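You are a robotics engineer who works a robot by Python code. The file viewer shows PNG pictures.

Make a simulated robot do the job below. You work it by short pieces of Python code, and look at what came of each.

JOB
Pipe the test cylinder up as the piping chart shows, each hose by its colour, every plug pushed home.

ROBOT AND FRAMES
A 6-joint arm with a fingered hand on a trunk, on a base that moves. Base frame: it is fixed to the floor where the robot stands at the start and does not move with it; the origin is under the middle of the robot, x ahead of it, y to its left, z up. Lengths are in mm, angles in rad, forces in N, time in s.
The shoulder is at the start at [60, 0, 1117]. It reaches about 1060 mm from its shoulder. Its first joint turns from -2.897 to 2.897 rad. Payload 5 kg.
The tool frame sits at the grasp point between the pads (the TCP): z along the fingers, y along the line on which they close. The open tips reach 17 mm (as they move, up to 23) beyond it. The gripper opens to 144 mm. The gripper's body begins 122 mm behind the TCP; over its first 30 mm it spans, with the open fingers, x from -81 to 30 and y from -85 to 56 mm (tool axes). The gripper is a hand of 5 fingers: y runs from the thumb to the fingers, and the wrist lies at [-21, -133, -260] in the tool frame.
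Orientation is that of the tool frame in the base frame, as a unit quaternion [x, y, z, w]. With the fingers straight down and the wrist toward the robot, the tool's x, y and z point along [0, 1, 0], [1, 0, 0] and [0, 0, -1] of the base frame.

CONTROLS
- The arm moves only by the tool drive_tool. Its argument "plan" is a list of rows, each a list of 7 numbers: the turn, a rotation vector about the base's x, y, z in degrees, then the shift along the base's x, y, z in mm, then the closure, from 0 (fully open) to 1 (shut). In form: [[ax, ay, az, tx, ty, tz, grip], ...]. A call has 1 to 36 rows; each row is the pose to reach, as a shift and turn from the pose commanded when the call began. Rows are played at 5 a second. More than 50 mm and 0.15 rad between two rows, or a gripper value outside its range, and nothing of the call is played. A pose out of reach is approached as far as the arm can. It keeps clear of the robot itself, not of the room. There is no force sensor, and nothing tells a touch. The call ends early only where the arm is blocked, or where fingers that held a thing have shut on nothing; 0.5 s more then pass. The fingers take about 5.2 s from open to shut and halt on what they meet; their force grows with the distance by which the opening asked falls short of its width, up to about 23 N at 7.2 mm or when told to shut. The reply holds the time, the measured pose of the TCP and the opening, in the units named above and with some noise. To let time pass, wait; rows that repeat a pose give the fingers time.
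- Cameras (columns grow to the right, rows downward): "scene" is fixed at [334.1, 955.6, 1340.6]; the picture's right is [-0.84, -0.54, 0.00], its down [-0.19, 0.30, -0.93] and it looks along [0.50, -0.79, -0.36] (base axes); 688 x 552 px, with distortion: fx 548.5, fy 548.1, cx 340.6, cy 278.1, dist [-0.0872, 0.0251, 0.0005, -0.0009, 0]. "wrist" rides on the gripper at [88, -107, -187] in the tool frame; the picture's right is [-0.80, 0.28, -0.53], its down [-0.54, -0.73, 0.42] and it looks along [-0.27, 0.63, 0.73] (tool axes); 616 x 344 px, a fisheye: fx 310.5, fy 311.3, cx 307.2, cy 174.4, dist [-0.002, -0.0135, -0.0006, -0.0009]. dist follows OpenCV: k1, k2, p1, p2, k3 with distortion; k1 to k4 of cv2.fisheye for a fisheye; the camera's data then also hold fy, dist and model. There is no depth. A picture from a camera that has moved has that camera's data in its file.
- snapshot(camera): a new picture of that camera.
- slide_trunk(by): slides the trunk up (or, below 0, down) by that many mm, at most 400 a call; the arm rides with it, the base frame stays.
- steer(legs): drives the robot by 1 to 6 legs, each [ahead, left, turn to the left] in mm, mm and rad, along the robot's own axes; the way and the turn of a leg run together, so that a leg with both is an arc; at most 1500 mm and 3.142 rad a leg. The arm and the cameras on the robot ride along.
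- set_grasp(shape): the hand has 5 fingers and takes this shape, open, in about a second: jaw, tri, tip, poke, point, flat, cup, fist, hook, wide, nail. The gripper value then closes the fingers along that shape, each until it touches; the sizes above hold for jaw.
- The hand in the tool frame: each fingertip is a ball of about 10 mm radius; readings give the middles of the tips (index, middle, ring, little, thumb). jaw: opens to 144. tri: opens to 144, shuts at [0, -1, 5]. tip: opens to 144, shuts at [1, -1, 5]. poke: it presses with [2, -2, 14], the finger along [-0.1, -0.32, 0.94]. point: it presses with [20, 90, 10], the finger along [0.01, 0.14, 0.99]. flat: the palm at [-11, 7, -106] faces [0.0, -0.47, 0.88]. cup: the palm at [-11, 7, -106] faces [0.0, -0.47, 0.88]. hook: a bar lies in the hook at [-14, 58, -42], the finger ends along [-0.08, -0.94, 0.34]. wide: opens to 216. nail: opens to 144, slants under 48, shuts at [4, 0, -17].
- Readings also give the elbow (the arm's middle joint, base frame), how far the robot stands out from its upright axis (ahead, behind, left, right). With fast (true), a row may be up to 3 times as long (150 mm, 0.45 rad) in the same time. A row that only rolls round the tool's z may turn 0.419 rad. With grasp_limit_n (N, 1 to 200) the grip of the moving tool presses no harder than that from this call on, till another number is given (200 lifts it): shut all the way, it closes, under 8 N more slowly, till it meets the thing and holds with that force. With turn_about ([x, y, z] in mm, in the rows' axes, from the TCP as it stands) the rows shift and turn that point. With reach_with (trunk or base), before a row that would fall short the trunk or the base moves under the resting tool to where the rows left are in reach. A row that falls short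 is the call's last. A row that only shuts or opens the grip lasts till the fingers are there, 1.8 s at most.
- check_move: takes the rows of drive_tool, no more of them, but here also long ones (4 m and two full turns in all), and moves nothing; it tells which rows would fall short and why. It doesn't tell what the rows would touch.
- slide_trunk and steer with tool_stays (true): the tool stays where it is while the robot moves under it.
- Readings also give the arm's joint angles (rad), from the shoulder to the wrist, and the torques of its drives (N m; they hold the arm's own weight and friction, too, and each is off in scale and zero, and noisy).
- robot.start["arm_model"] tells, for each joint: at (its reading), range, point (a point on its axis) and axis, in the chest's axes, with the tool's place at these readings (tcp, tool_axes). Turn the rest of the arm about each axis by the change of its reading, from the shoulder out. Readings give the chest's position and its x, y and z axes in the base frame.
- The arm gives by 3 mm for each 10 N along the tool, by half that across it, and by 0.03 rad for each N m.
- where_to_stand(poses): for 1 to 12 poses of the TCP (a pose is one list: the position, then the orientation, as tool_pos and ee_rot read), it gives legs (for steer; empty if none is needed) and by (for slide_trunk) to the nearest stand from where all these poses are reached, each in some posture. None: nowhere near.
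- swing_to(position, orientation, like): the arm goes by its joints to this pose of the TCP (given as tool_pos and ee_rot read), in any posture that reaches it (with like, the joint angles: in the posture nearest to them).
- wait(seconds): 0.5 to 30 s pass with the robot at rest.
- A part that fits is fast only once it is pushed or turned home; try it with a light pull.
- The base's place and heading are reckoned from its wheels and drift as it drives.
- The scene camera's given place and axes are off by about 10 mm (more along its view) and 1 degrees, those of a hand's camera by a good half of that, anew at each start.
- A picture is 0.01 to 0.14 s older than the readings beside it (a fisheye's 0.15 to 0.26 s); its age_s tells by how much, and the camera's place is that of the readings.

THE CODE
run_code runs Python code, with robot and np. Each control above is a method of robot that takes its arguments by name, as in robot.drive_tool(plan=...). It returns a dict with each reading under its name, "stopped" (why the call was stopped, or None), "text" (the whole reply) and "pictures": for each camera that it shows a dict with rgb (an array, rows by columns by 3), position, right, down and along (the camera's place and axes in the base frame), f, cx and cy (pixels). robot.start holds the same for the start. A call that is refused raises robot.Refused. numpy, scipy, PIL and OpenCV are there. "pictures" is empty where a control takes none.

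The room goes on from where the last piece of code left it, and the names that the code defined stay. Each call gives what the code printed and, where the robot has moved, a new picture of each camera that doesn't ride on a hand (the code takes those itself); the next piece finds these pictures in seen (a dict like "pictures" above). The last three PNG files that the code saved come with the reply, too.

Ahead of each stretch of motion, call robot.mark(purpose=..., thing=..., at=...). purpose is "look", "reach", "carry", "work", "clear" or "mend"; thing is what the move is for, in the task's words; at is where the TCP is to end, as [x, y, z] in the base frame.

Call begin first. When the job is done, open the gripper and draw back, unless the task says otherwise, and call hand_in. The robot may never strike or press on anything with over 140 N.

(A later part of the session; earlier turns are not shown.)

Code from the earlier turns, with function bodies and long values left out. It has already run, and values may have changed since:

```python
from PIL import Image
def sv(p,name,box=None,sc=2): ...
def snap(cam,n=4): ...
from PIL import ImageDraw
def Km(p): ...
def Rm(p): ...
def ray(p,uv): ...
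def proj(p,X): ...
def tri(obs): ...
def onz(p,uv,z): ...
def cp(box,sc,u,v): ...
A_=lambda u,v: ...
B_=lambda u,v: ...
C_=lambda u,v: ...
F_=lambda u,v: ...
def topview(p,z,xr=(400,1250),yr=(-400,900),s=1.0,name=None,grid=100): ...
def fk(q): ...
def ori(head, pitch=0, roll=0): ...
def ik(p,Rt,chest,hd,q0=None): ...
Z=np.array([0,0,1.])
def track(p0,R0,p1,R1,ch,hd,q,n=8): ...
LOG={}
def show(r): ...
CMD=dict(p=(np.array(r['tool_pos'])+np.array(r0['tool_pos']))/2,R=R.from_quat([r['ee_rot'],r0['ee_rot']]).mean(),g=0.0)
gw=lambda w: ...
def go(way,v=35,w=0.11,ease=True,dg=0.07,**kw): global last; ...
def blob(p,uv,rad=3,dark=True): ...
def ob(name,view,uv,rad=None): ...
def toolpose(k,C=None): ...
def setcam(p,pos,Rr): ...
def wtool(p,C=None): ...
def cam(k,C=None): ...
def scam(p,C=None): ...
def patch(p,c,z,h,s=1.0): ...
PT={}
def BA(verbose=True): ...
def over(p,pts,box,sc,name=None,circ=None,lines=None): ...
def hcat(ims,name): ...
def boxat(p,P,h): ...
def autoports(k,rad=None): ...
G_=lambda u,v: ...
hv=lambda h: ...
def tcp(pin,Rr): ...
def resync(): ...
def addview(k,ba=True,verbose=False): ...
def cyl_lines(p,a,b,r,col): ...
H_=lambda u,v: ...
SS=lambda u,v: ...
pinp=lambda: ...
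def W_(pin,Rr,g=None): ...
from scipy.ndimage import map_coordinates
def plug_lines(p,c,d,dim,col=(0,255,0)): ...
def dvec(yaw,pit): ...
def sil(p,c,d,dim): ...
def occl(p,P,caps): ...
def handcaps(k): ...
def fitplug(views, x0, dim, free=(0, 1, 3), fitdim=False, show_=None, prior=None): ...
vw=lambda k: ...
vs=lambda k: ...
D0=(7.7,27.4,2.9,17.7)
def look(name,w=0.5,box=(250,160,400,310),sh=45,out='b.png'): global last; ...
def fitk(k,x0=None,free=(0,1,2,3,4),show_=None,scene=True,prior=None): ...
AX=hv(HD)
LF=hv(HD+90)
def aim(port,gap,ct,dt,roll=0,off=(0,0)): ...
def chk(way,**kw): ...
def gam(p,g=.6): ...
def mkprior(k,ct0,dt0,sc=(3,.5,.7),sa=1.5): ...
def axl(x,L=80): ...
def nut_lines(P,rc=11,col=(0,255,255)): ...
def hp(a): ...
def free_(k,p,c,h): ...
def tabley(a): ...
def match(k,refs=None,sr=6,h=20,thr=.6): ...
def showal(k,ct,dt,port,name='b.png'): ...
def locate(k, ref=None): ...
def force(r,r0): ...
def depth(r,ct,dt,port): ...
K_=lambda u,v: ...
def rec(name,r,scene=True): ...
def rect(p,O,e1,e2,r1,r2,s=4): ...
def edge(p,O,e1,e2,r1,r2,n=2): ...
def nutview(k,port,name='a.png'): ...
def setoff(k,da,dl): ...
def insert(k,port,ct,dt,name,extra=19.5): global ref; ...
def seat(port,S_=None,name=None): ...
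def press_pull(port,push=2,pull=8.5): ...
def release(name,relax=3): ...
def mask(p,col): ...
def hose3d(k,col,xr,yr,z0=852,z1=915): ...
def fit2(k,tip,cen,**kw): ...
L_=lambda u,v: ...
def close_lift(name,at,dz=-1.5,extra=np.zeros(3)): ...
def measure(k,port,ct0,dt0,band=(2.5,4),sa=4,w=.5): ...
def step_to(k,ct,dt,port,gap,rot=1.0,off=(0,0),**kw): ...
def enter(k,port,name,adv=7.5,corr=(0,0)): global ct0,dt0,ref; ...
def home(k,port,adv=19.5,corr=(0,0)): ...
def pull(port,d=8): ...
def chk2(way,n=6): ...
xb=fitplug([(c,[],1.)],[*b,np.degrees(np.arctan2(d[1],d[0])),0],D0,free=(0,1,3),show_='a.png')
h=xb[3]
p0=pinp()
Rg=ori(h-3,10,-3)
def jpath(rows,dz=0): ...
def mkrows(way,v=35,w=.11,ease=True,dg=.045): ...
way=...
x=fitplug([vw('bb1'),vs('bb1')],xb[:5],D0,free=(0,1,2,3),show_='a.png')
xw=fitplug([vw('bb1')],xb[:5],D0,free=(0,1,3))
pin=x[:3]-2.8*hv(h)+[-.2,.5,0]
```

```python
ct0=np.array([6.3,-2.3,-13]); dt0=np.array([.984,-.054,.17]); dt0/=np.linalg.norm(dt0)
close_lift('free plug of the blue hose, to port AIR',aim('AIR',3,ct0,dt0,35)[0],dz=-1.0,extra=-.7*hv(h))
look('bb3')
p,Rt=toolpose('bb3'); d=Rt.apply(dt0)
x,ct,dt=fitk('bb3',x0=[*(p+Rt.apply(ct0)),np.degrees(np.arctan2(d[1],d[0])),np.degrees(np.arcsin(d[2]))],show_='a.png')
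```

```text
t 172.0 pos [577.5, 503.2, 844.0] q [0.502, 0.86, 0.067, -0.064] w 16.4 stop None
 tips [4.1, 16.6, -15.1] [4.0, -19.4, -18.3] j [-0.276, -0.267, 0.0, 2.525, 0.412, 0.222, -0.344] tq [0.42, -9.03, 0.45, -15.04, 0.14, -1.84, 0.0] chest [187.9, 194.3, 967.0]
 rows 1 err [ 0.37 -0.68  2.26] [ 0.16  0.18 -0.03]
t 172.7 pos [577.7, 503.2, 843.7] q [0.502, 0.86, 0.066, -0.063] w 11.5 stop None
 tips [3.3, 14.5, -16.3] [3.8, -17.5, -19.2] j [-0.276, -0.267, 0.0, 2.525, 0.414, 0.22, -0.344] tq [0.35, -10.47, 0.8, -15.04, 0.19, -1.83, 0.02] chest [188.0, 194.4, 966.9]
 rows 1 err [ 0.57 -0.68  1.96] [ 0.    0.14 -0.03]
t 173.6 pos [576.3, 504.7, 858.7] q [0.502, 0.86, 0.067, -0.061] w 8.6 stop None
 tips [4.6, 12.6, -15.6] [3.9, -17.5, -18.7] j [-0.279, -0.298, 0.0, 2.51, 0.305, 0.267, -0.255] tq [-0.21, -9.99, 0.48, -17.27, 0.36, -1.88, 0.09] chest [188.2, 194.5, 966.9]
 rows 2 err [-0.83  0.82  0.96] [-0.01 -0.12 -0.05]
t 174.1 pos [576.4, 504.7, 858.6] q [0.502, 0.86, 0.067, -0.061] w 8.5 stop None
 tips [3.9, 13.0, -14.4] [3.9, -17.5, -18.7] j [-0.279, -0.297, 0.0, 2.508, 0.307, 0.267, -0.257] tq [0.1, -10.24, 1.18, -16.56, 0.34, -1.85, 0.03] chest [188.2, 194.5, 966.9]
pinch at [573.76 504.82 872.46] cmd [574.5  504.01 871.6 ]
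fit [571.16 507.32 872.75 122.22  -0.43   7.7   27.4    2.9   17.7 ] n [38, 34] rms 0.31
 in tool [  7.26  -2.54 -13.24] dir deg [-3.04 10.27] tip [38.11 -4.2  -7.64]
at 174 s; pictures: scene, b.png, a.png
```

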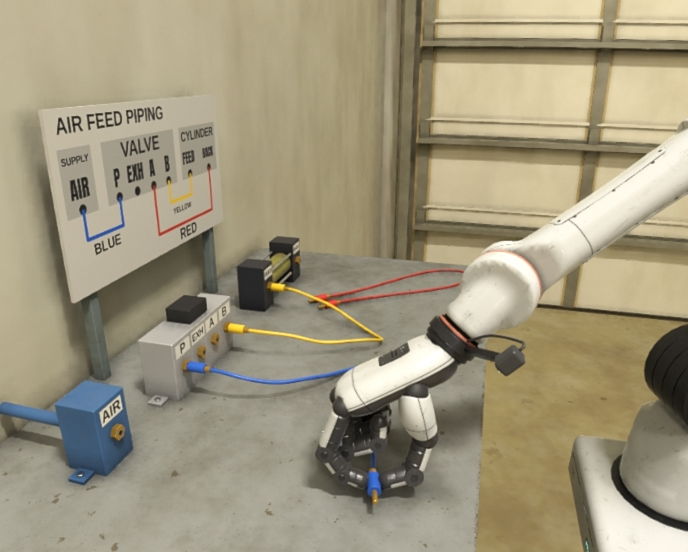

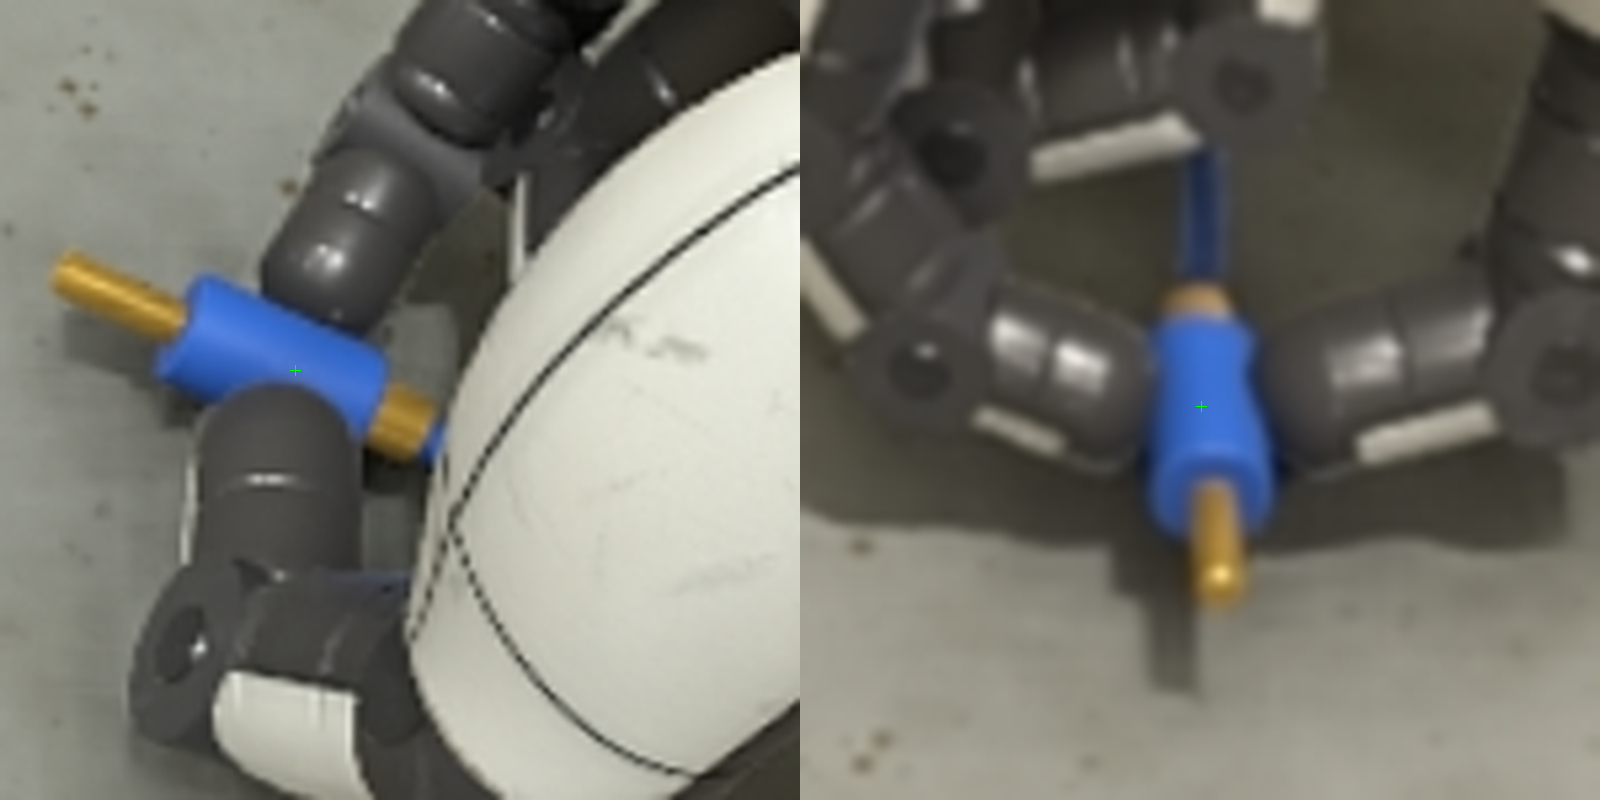

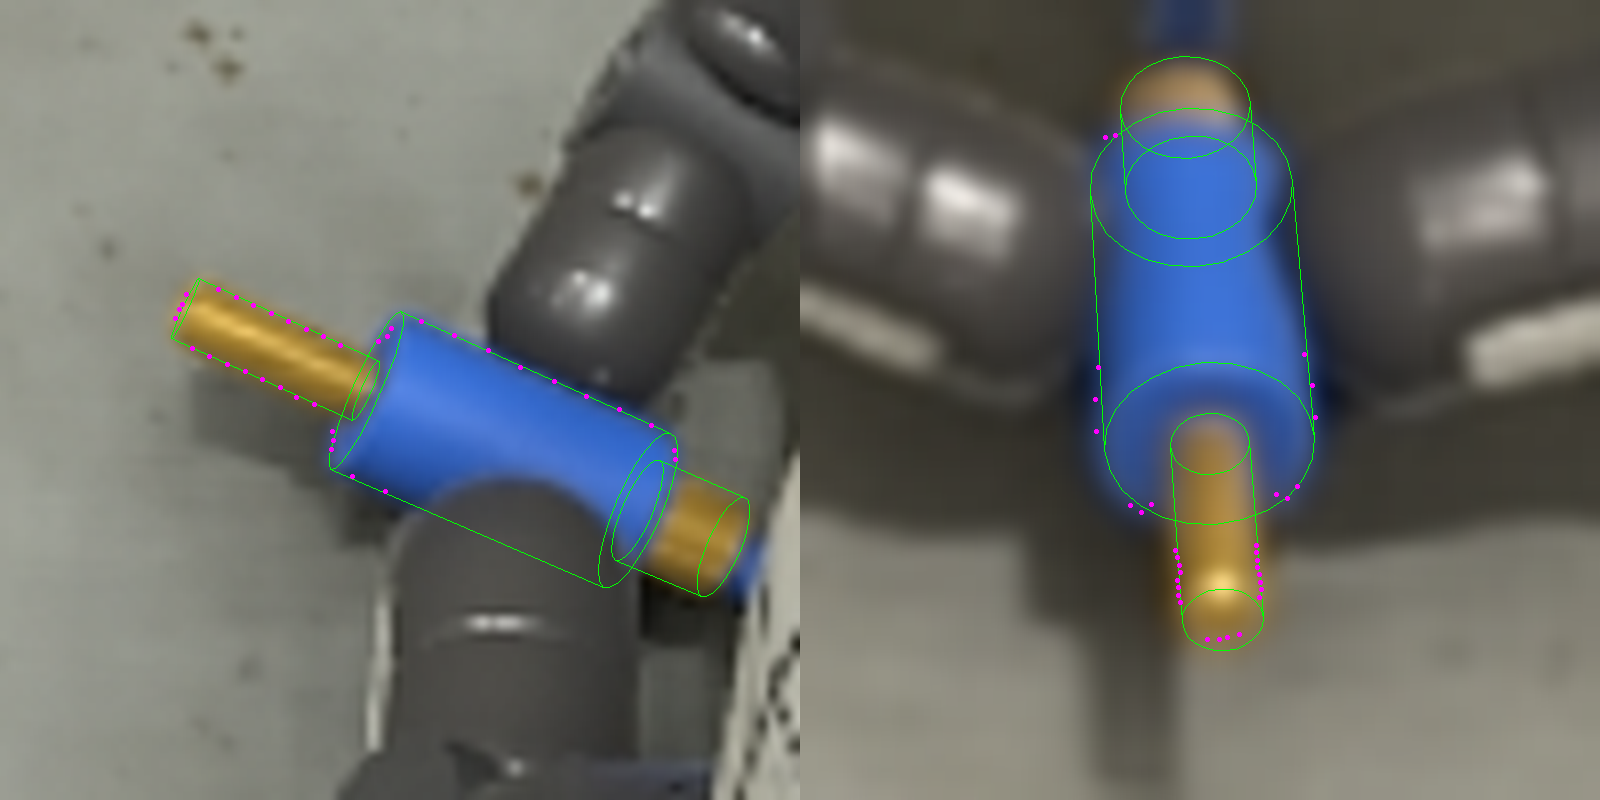

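```python
ct0,dt0=ct.copy(),dt.copy()
p_,Rt_=toolpose('bb3'); caps=handcaps('bb3'); print(caps)
s_=scam(LOG['bb3']['S']); ims=[]
for rl in (0,20,35,50):
    p,Rr=aim('AIR',4,ct0,dt0,rl); T_=lambda a:p+Rr.apply(Rt_.inv().apply(a-p_))
    cc=[(T_(a),T_(b),r) for a,b,r in caps]
    Ps=np.array([PT['AIR']-g*AX for g in (0,4,8,12,16,20,24)])
    print(rl,occl(s_,Ps,cc)); chk2([(p,Rr,None)])
```

```text
[(array([561.23, 498.02, 877.01]), array([538.94, 471.96, 879.3 ]), 12.5), (array([538.94, 471.96, 879.3 ]), array([541.05, 462.39, 932.4 ]), 15), (array([586.39, 511.81, 874.13]), array([606.82, 519.58, 881.84]), 10)]
0 [ True  True  True  True  True  True  True]
[-0.49  0.91 -0.    0.8  -1.31  2.04  1.52] 0.0 0.35
20 [ True  True  True  True  True  True  True]
[-0.37  0.73  0.    1.02 -0.84  1.69  1.64] 0.0 0.34
35 [False  True  True  True  True  True  True]
[-0.27  0.64 -0.    1.16 -0.51  1.48  1.6 ] 0.0 0.35
50 [False False False False False  True  True]
[-0.16  0.6  -0.    1.27 -0.16  1.34  1.46] 0.0 0.37
at 174 s; pictures: none, as the robot has not moved
```

```python
p,Rr=aim('AIR',14,ct0,dt0,47)
way=[W_([600,545,900],ori(100,10,5)),W_([690,585,912],ori(55,10,27)),(p-35*AX+3*Z,Rr,None),(p,Rr,None)]
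rows,_=mkrows(way,22,.085,True,.07); t=robot.check_move(plan=rows)['text']; print(len(rows),t); assert t.startswith('every')
go(way,v=22,w=.085)
ct,dt,e=measure('air1','AIR',ct0,dt0)
```

```text
30 every row is in reach
fingertips at the last pose, as now bent (base frame): [[831.0, 606.0, 890.0], [815.0, 564.0, 947.0], [792.0, 556.0, 954.0], [775.0, 550.0, 958.0], [826.0, 624.0, 915.0]]
t 181.2 pos [824.4, 625.4, 890.2] q [0.912, 0.078, 0.011, -0.403] w 8.6 stop None
 tips [3.7, 13.5, -14.9] [5.2, -17.5, -17.6] j [-0.19, 0.569, 0.0, 1.297, -0.223, 1.339, 1.506] tq [0.36, -31.75, 0.63, -17.25, 0.27, -0.26, 0.03] chest [188.6, 195.6, 967.3]
 rows 30 err [0.01 1.04 1.77] [-0.04 -0.01  0.1 ]
t 181.7 pos [824.4, 625.4, 890.2] q [0.912, 0.078, 0.011, -0.403] w 8.6 stop None
 tips [3.7, 13.5, -14.9] [5.2, -17.5, -17.6] j [-0.19, 0.569, 0.0, 1.297, -0.223, 1.339, 1.506] tq [0.26, -32.36, 0.22, -15.93, 0.39, -0.36, 0.13] chest [188.6, 195.6, 967.3]
pinch at [828.51 616.96 900.72] cmd [828.48 615.9  898.95]
nut edges [(-5.4, 154), (5.3, 62)]
fit [830.48 618.68 900.13  15.87  -0.85   7.7   27.4    2.9   17.7 ] n [37, 27] rms 0.47
 in tool [  6.52  -1.9  -11.84] dir deg [-1.43  9.75] tip [37.46 -2.69 -6.53]
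tip-port: along -14.8 left 1.0 up -0.2; yaw -1.3 pitch -0.8
dl -0.050000000000000266 commanded tip [-14.53  -0.11  -1.92]
at 182 s; pictures: scene, b.png, c.png
```

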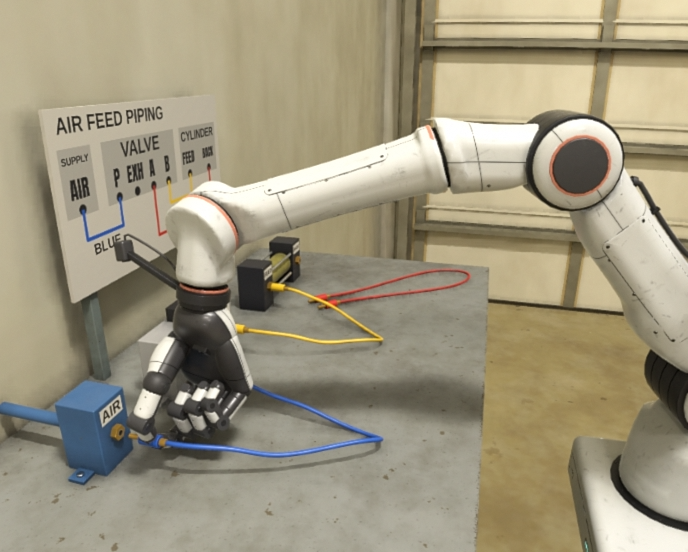

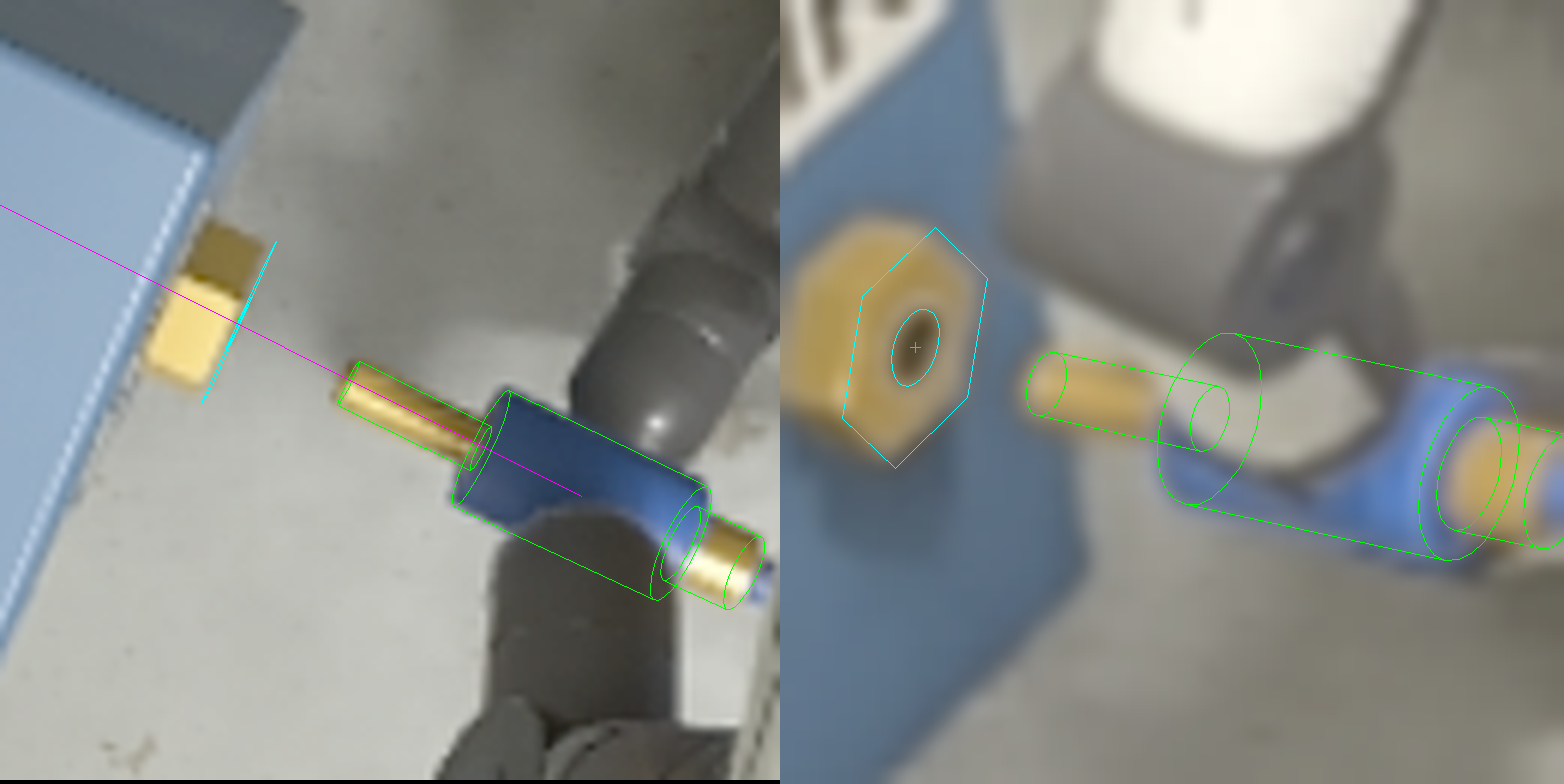

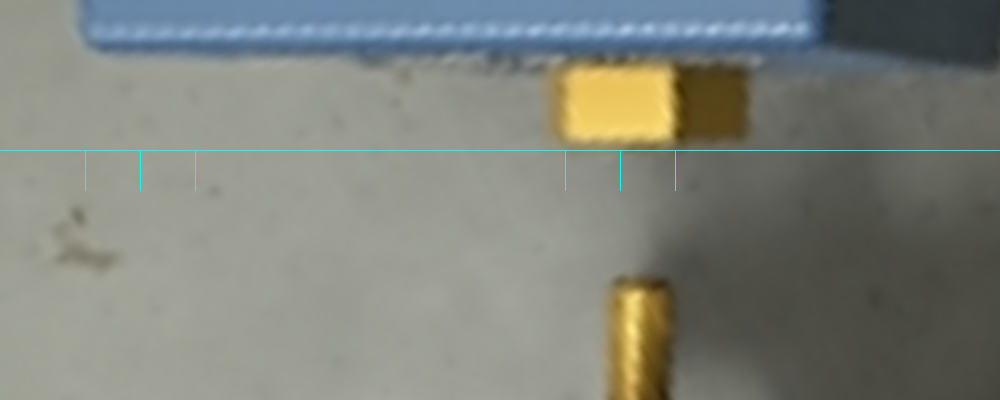

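```python
def sprof(k,port,gaps,S_=None,out='a.png'):
    s_=scam(S_ or LOG[k]['S']); P=PT[port]; v=s_['position']-P; n=np.cross(AX,v); n/=np.linalg.norm(n); n*=np.sign(n[2])
    t=np.arange(-12,12.01,.05); im=s_['rgb'].astype(float); ims=[]
    for g in gaps:
        uv=np.concatenate([proj(s_,P-(g+dg)*AX+t[:,None]*n) for dg in (-1,0,1)])
        f=np.stack([map_coordinates(im[...,c_],uv.T[::-1],order=3).reshape(3,-1).mean(0) for c_ in range(3)],1)
        y=f[:,0]-f[:,2]; gr=y[20:]-y[:-20]; tt=t[10:-10]; a,b=tt[gr.argmax()],tt[gr.argmin()]
        print('gap',g,'edges %.2f %.2f mid %.2f w %.2f'%(a,b,(a+b)/2,abs(a-b)),int(gr.max()),int(gr.min()))
    print('n',n@LF,n[2])
    im,a,b=rect(s_,P,-AX,-n,(-14,66),(-15,15),20); I=Image.fromarray(np.clip(im,0,255).astype(np.uint8)); d=ImageDraw.Draw(I)
    for o in (-8,-3,0,3,8): d.line([0,300+o*20,I.width,300+o*20],fill=(0,255,0))
    I.save(out)
sprof('air1','AIR',[0,17,19,21,23,25,58,60,66,68],snap('scene',12))
```

```text
gap 0 edges -9.60 9.20 mid -0.20 w 18.80 23 -28
gap 17 edges -3.75 1.90 mid -0.92 w 5.65 33 -24
gap 19 edges -3.80 1.90 mid -0.95 w 5.70 29 -24
gap 21 edges -3.65 1.80 mid -0.92 w 5.45 25 -23
gap 23 edges -3.50 1.55 mid -0.97 w 5.05 21 -20
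gap 25 edges -3.10 1.65 mid -0.72 w 4.75 15 -13
gap 58 edges -4.85 3.15 mid -0.85 w 8.00 30 -34
gap 60 edges -5.25 3.45 mid -0.90 w 8.70 35 -38
gap 66 edges 1.35 -2.70 mid -0.67 w 4.05 16 -16
gap 68 edges 1.80 -3.05 mid -0.62 w 4.85 31 -31
n -0.6660470181869605 0.7459097596655098
at 182 s; pictures: a.png
```

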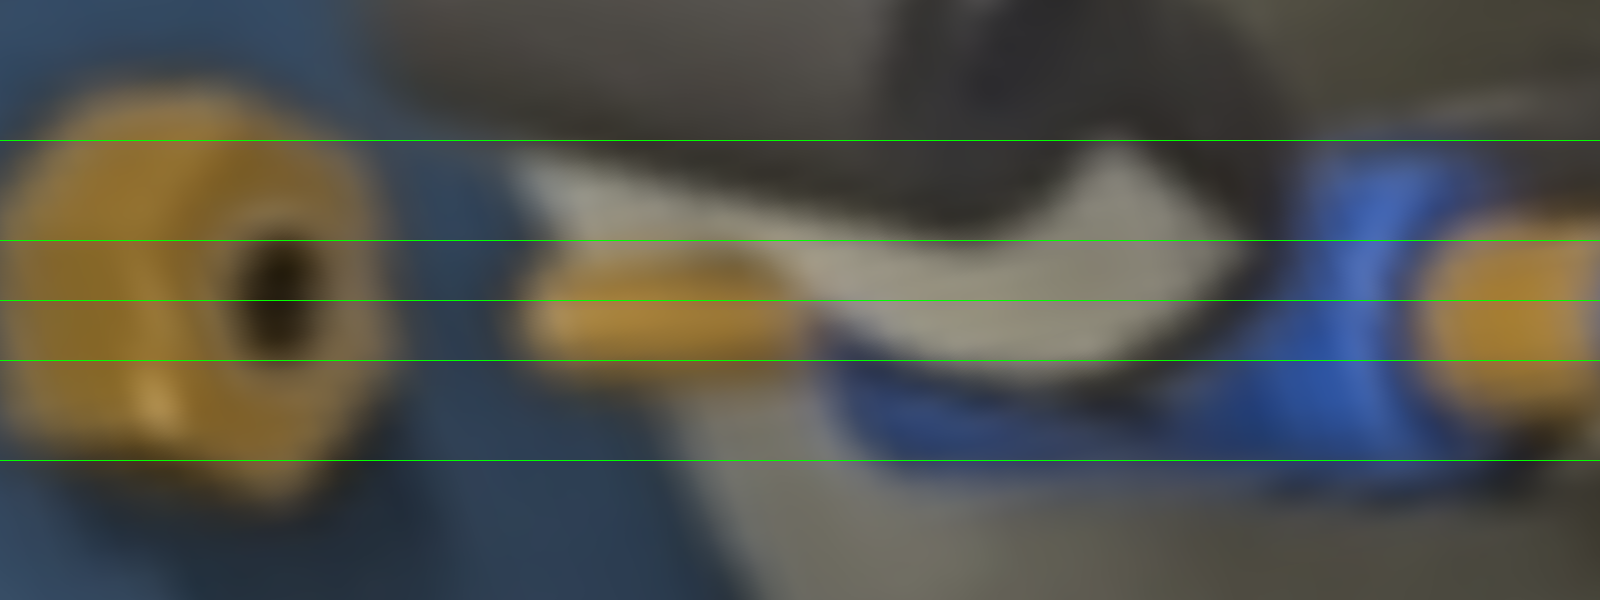

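```python
step_to('air1',ct,dt,'AIR',3.2,rot=.7,off=(0,.2))
ct,dt,e=measure('air2','AIR',ct,dt)
sprof('air2','AIR',[0,6,8,10,12,46,48],snap('scene',12))
```

```text
t 182.8 pos [836.0, 625.1, 889.4] q [0.91, 0.084, 0.012, -0.405] w 8.6 stop None
 tips [3.7, 13.5, -14.9] [5.2, -17.5, -17.6] j [-0.18, 0.599, 0.0, 1.251, -0.227, 1.353, 1.482] tq [0.35, -32.87, 1.17, -17.11, 0.27, -0.19, 0.09] chest [188.7, 195.6, 967.3]
 rows 3 err [ 0.11 -1.14  0.99] [ 0.09  0.19 -0.23]
t 183.3 pos [835.9, 625.3, 889.7] q [0.911, 0.083, 0.013, -0.405] w 8.6 stop None
 tips [3.7, 13.5, -14.9] [5.2, -17.5, -17.6] j [-0.182, 0.597, 0.0, 1.253, -0.225, 1.351, 1.484] tq [0.2, -32.86, 0.92, -16.2, 0.39, -0.38, 0.08] chest [188.6, 195.6, 967.3]
pinch at [840.   616.84 900.22] cmd [840.01 617.82 898.95]
nut edges [(-6.7, 154), (4.0, 92)]
fit [841.93 619.57 900.61  16.52  -0.37   7.7   27.4    2.9   17.7 ] n [37, 26] rms 0.36
 in tool [  6.93  -2.38 -12.69] dir deg [-1.56  9.92] tip [37.85 -3.24 -7.28]
tip-port: along -3.6 left -1.2 up 0.6; yaw -0.7 pitch -0.4
dl -1.35 commanded tip [-2.67 -1.37 -0.61]
gap 0 edges -9.55 8.65 mid -0.45 w 18.20 21 -14
gap 6 edges -1.70 4.35 mid 1.33 w 6.05 26 -31
gap 8 edges -1.85 4.15 mid 1.15 w 6.00 31 -35
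gap 10 edges -1.80 4.05 mid 1.13 w 5.85 32 -33
gap 12 edges -1.75 4.00 mid 1.13 w 5.75 31 -25
gap 46 edges 9.45 -6.80 mid 1.33 w 16.25 32 -25
gap 48 edges -2.45 5.30 mid 1.43 w 7.75 32 -38
n -0.6660470181869605 0.7459097596655098
at 183 s; pictures: scene, b.png, c.png, a.png
```

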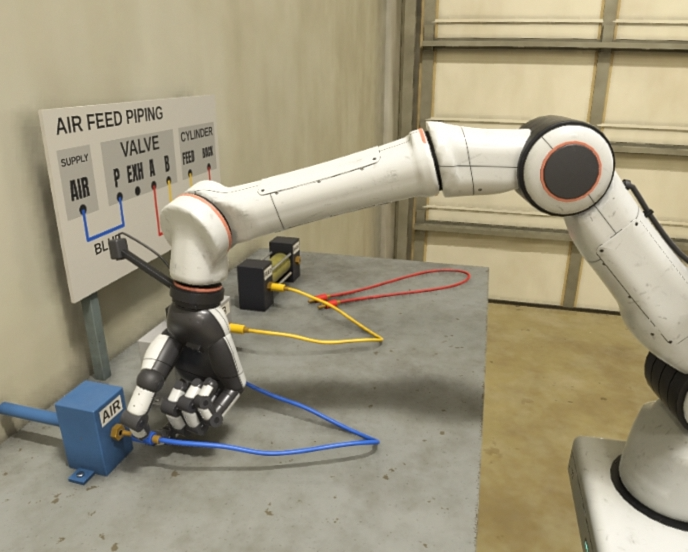

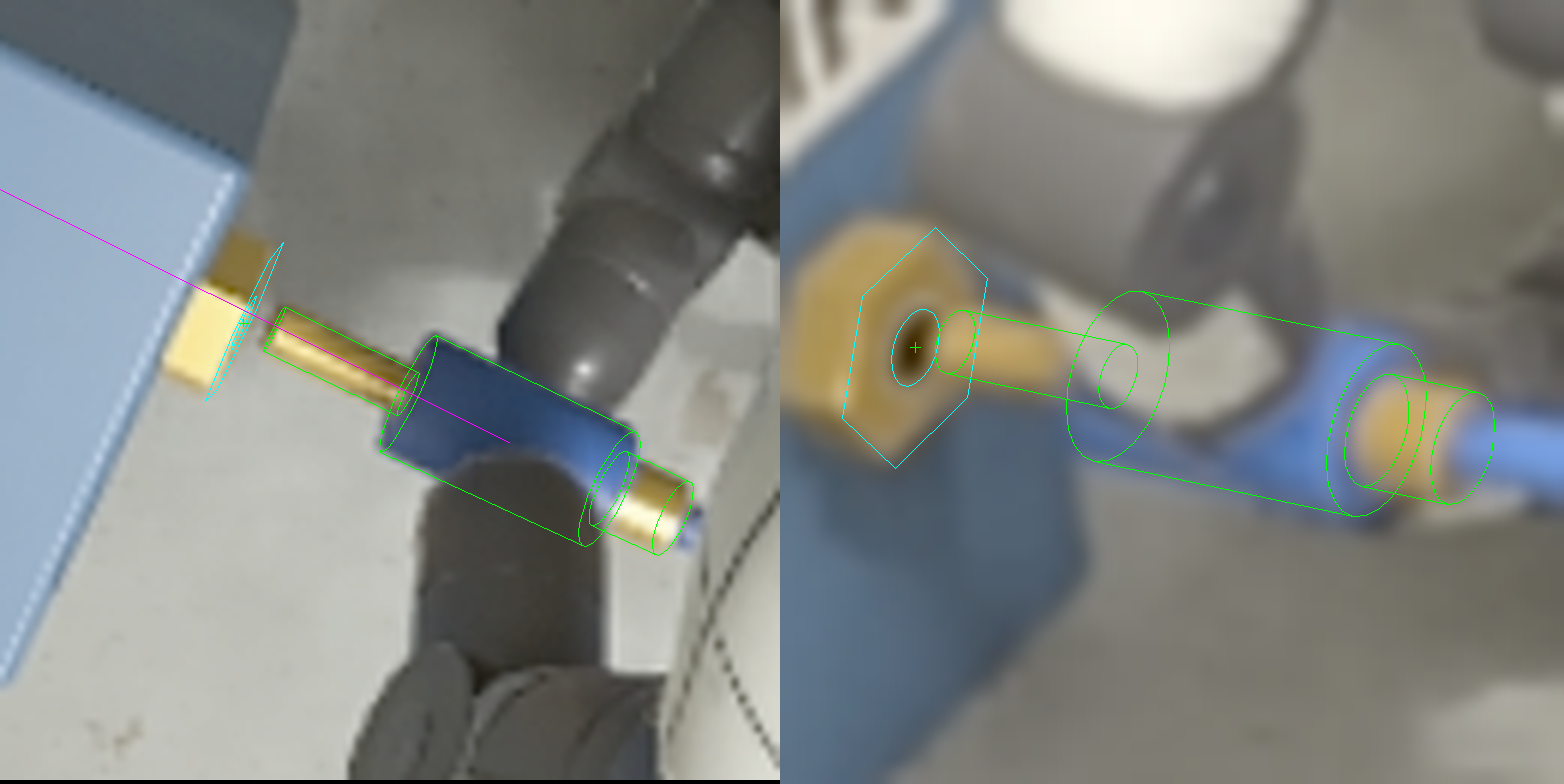

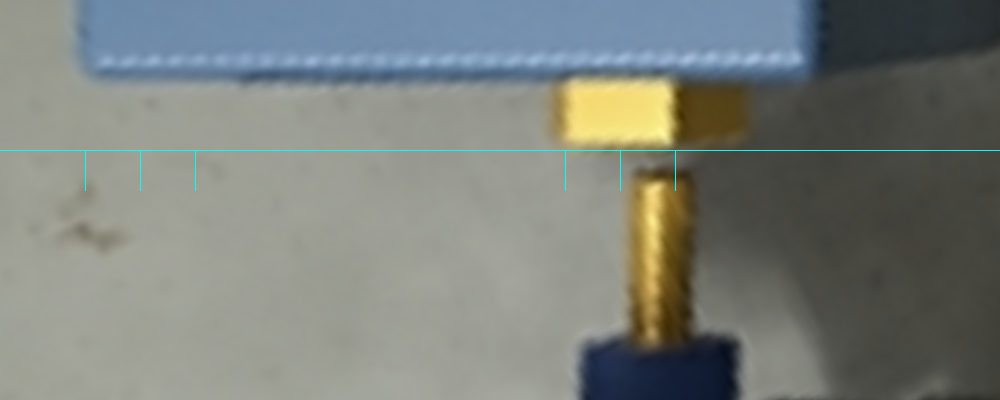

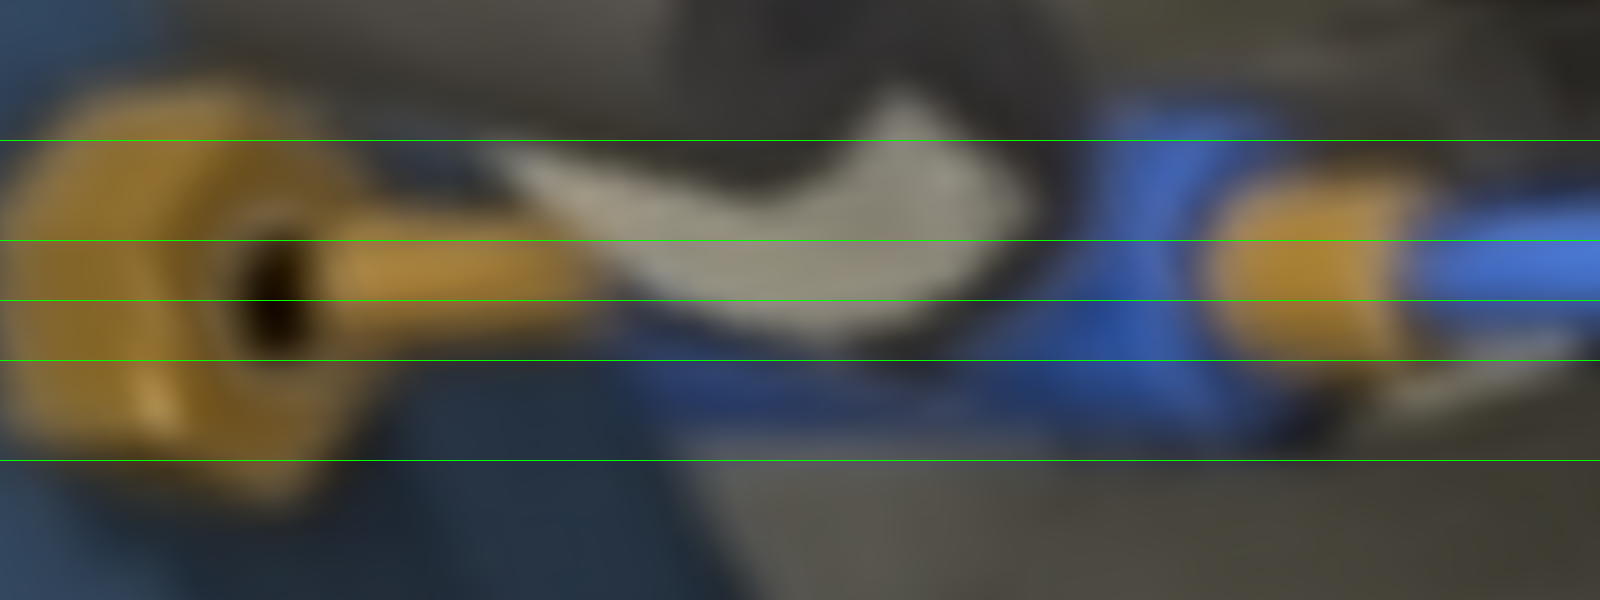

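```python
go([(CMD['p']+1.0*AX+.8*LF-.3*Z,None,None)])
ct,dt,e=measure('air3','AIR',ct,dt)
sprof('air3','AIR',[6,8,10,12,47,48],snap('scene',12))
```

```text
t 183.6 pos [836.2, 627.3, 890.9] q [0.911, 0.083, 0.013, -0.405] w 8.7 stop None
 tips [3.7, 13.5, -14.9] [5.2, -17.5, -17.6] j [-0.182, 0.6, 0.0, 1.248, -0.227, 1.354, 1.484] tq [-0.3, -32.45, 0.86, -17.16, 0.2, -0.23, 0.03] chest [188.6, 195.6, 967.3]
 rows 1 err [-0.41  0.    2.79] [ 0.05  0.13 -0.39]
t 184.2 pos [836.3, 627.4, 891.0] q [0.91, 0.083, 0.012, -0.405] w 8.9 stop None
 tips [3.7, 13.5, -14.9] [4.1, -17.6, -19.4] j [-0.182, 0.6, 0.0, 1.248, -0.227, 1.353, 1.484] tq [0.2, -32.03, 1.25, -16.65, 0.37, -0.32, 0.14] chest [188.6, 195.6, 967.3]
pinch at [840.41 618.95 901.52] cmd [840.73 618.88 898.65]
nut edges [(-5.1, 165), (5.7, 108)]
fit [842.3  620.58 900.72  17.05   0.14   7.7   27.4    2.9   17.7 ] n [38, 31] rms 0.46
 in tool [  6.37  -1.91 -11.52] dir deg [-2.27  9.91] tip [37.28 -3.15 -6.11]
tip-port: along -2.9 left -0.0 up 1.0; yaw -0.1 pitch 0.1
dl 0.30000000000000027 commanded tip [-2.03  0.31 -1.81]
gap 6 edges -2.55 3.65 mid 0.55 w 6.20 25 -30
gap 8 edges -2.40 3.55 mid 0.58 w 5.95 29 -33
gap 10 edges -2.40 3.45 mid 0.53 w 5.85 29 -28
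gap 12 edges -2.45 3.30 mid 0.43 w 5.75 27 -21
gap 47 edges -3.25 4.55 mid 0.65 w 7.80 32 -37
gap 48 edges -3.45 4.70 mid 0.63 w 8.15 37 -41
n -0.6660470181869605 0.7459097596655098
at 184 s; pictures: scene, b.png, c.png, a.png
```

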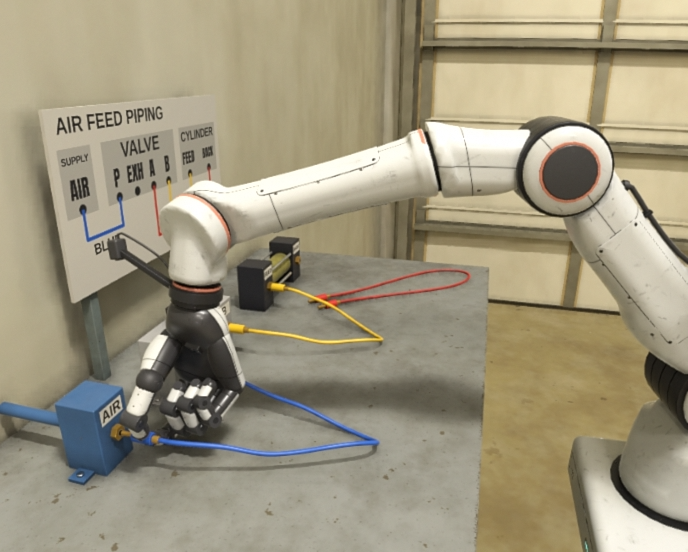

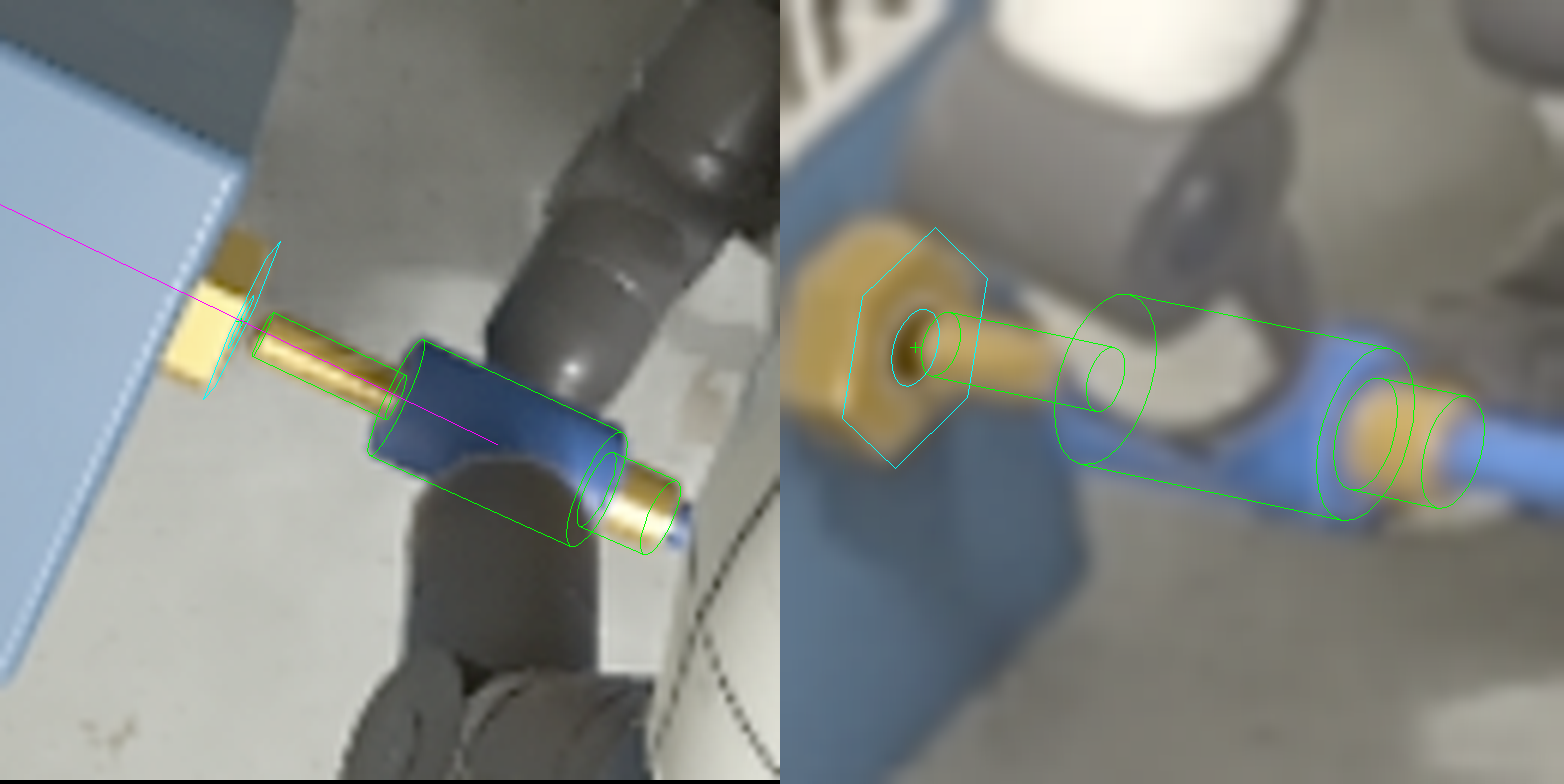

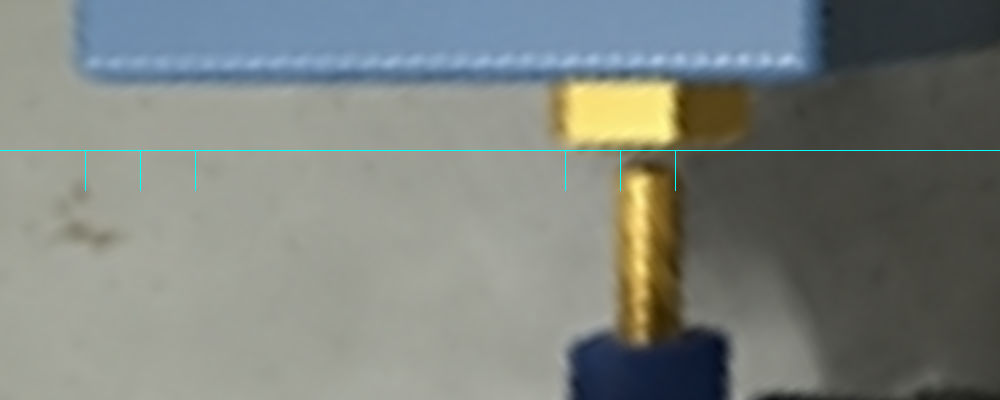

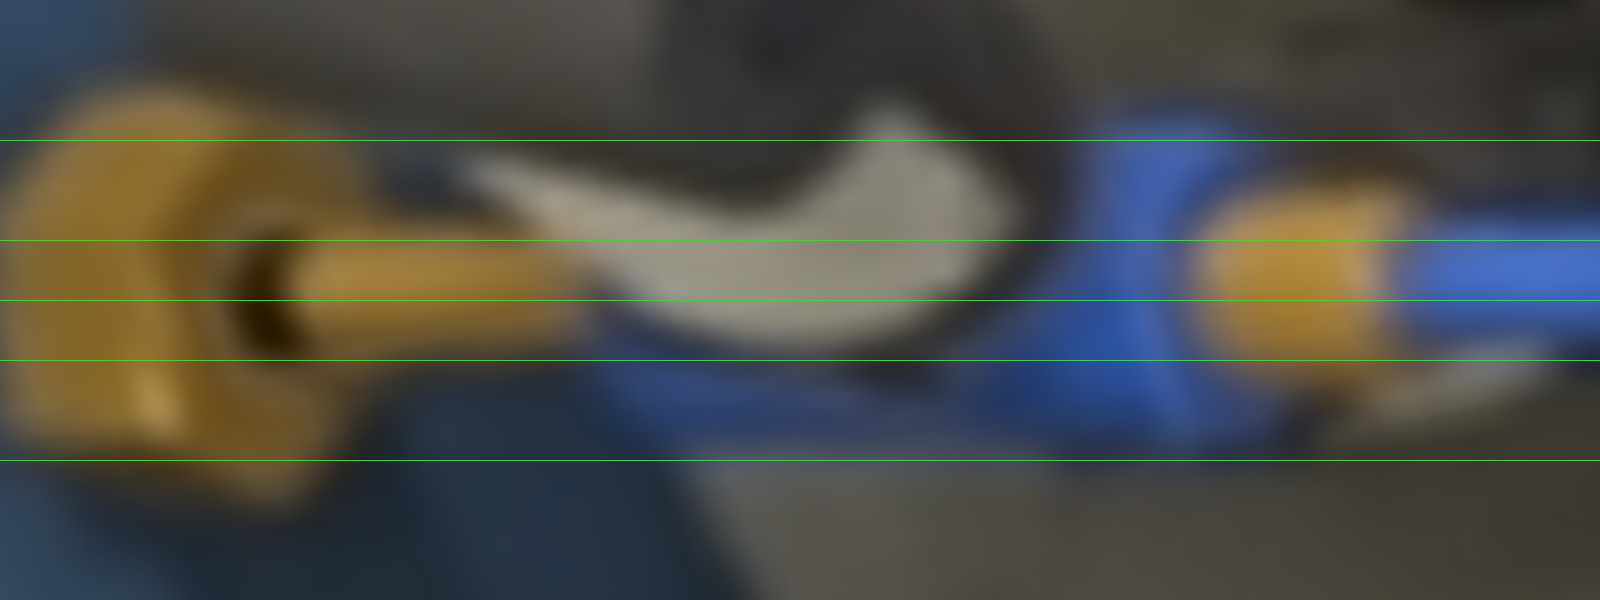

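```python
enter('air4','AIR','blue plug into port AIR',corr=(0,-.4))
```

```text
t 185.2 pos [843.5, 628.8, 887.8] q [0.911, 0.084, 0.011, -0.405] w 9.0 stop None
 tips [3.7, 13.5, -14.9] [4.1, -17.6, -19.4] j [-0.18, 0.625, 0.0, 1.215, -0.232, 1.368, 1.478] tq [0.0, -32.44, 1.39, -17.71, 0.31, -0.54, 0.17] chest [188.6, 195.6, 967.3]
 rows 3 err [-0.27 -0.72  0.09] [ 0.03  0.3  -0.19]
F [ 0.9  -0.02  0.72] [ 5.02 -0.44 -2.32]
pinch at [847.63 620.35 898.31] cmd [847.9  621.1  898.25]
tip-port: along 5.0 left -0.5 up -2.3; yaw -0.1 pitch 0.1
at 185 s; pictures: scene, b.png
```

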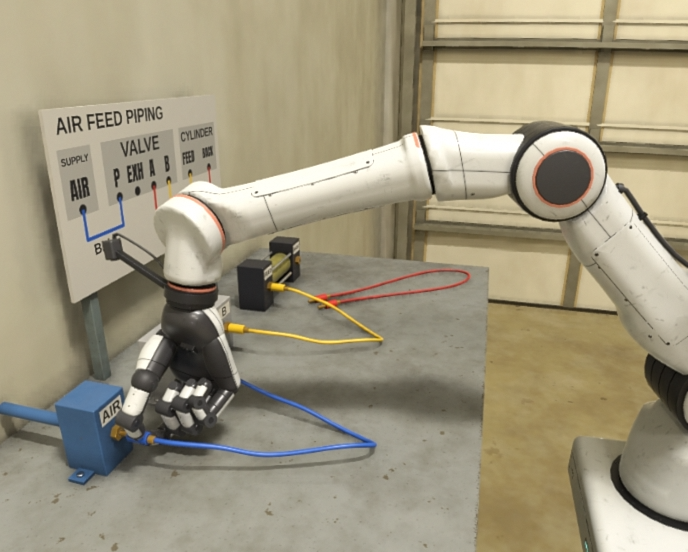

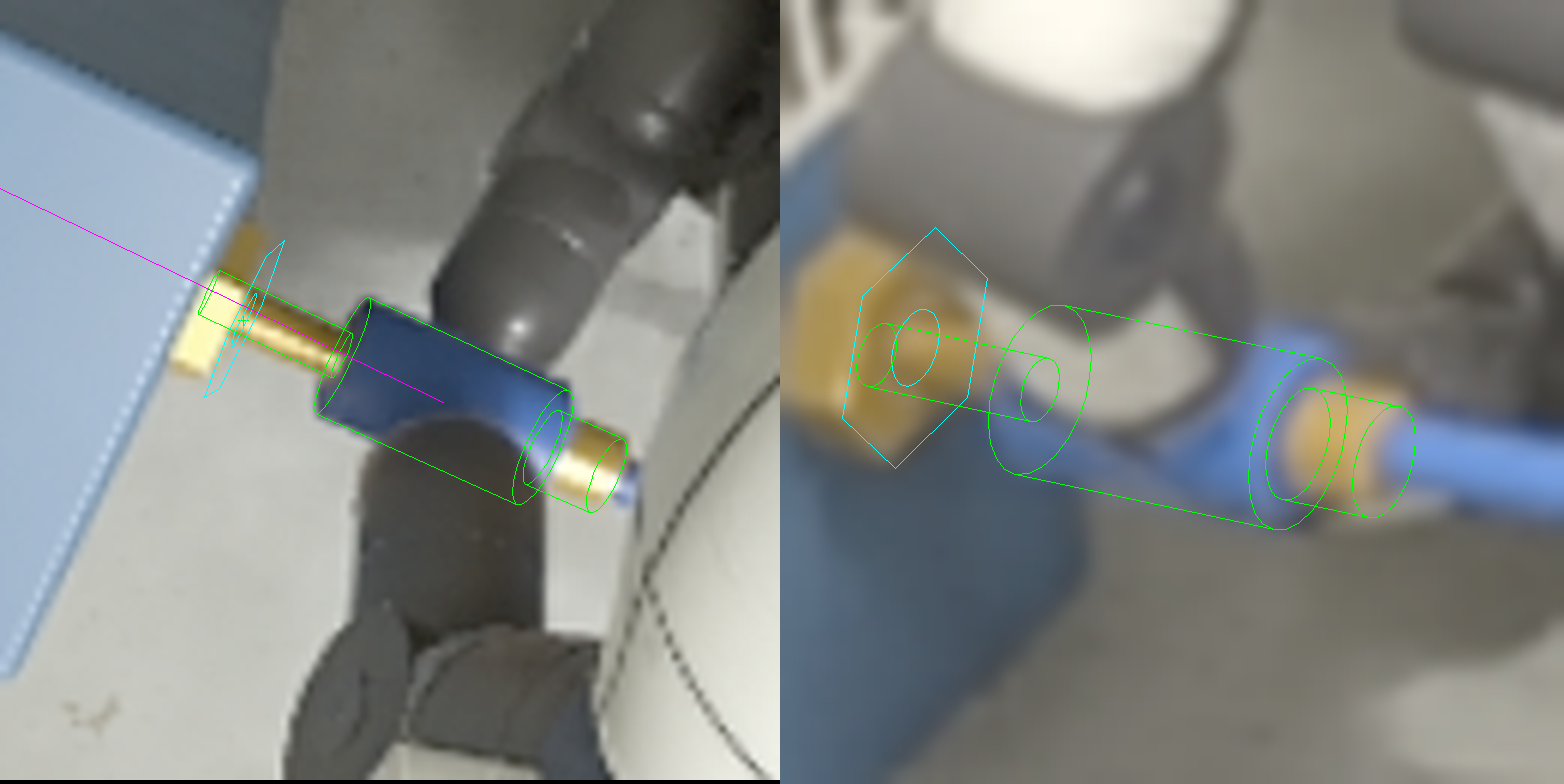

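```python
home('air5','AIR',adv=19)
```

```text
t 186.8 pos [858.5, 633.8, 889.3] q [0.911, 0.083, 0.012, -0.404] w 8.2 stop None
 tips [4.5, 13.1, -15.7] [0.8, -16.2, -19.0] j [-0.175, 0.682, 0.0, 1.121, -0.251, 1.414, 1.464] tq [2.65, -34.17, 0.82, -20.71, 0.03, -2.98, 0.41] chest [187.7, 194.4, 967.5]
 rows 6 err [-3.42 -1.34  1.59] [-0.06  0.23 -0.34]
F [12.32  0.08  0.92] [20.8  -0.17 -0.78]
pinch at [862.61 625.35 899.82] cmd [866.05 626.71 898.25]
tip-port: along 20.8 left -0.2 up -0.8; yaw -0.2 pitch 0.0
at 187 s; pictures: scene, b.png, a.png
```

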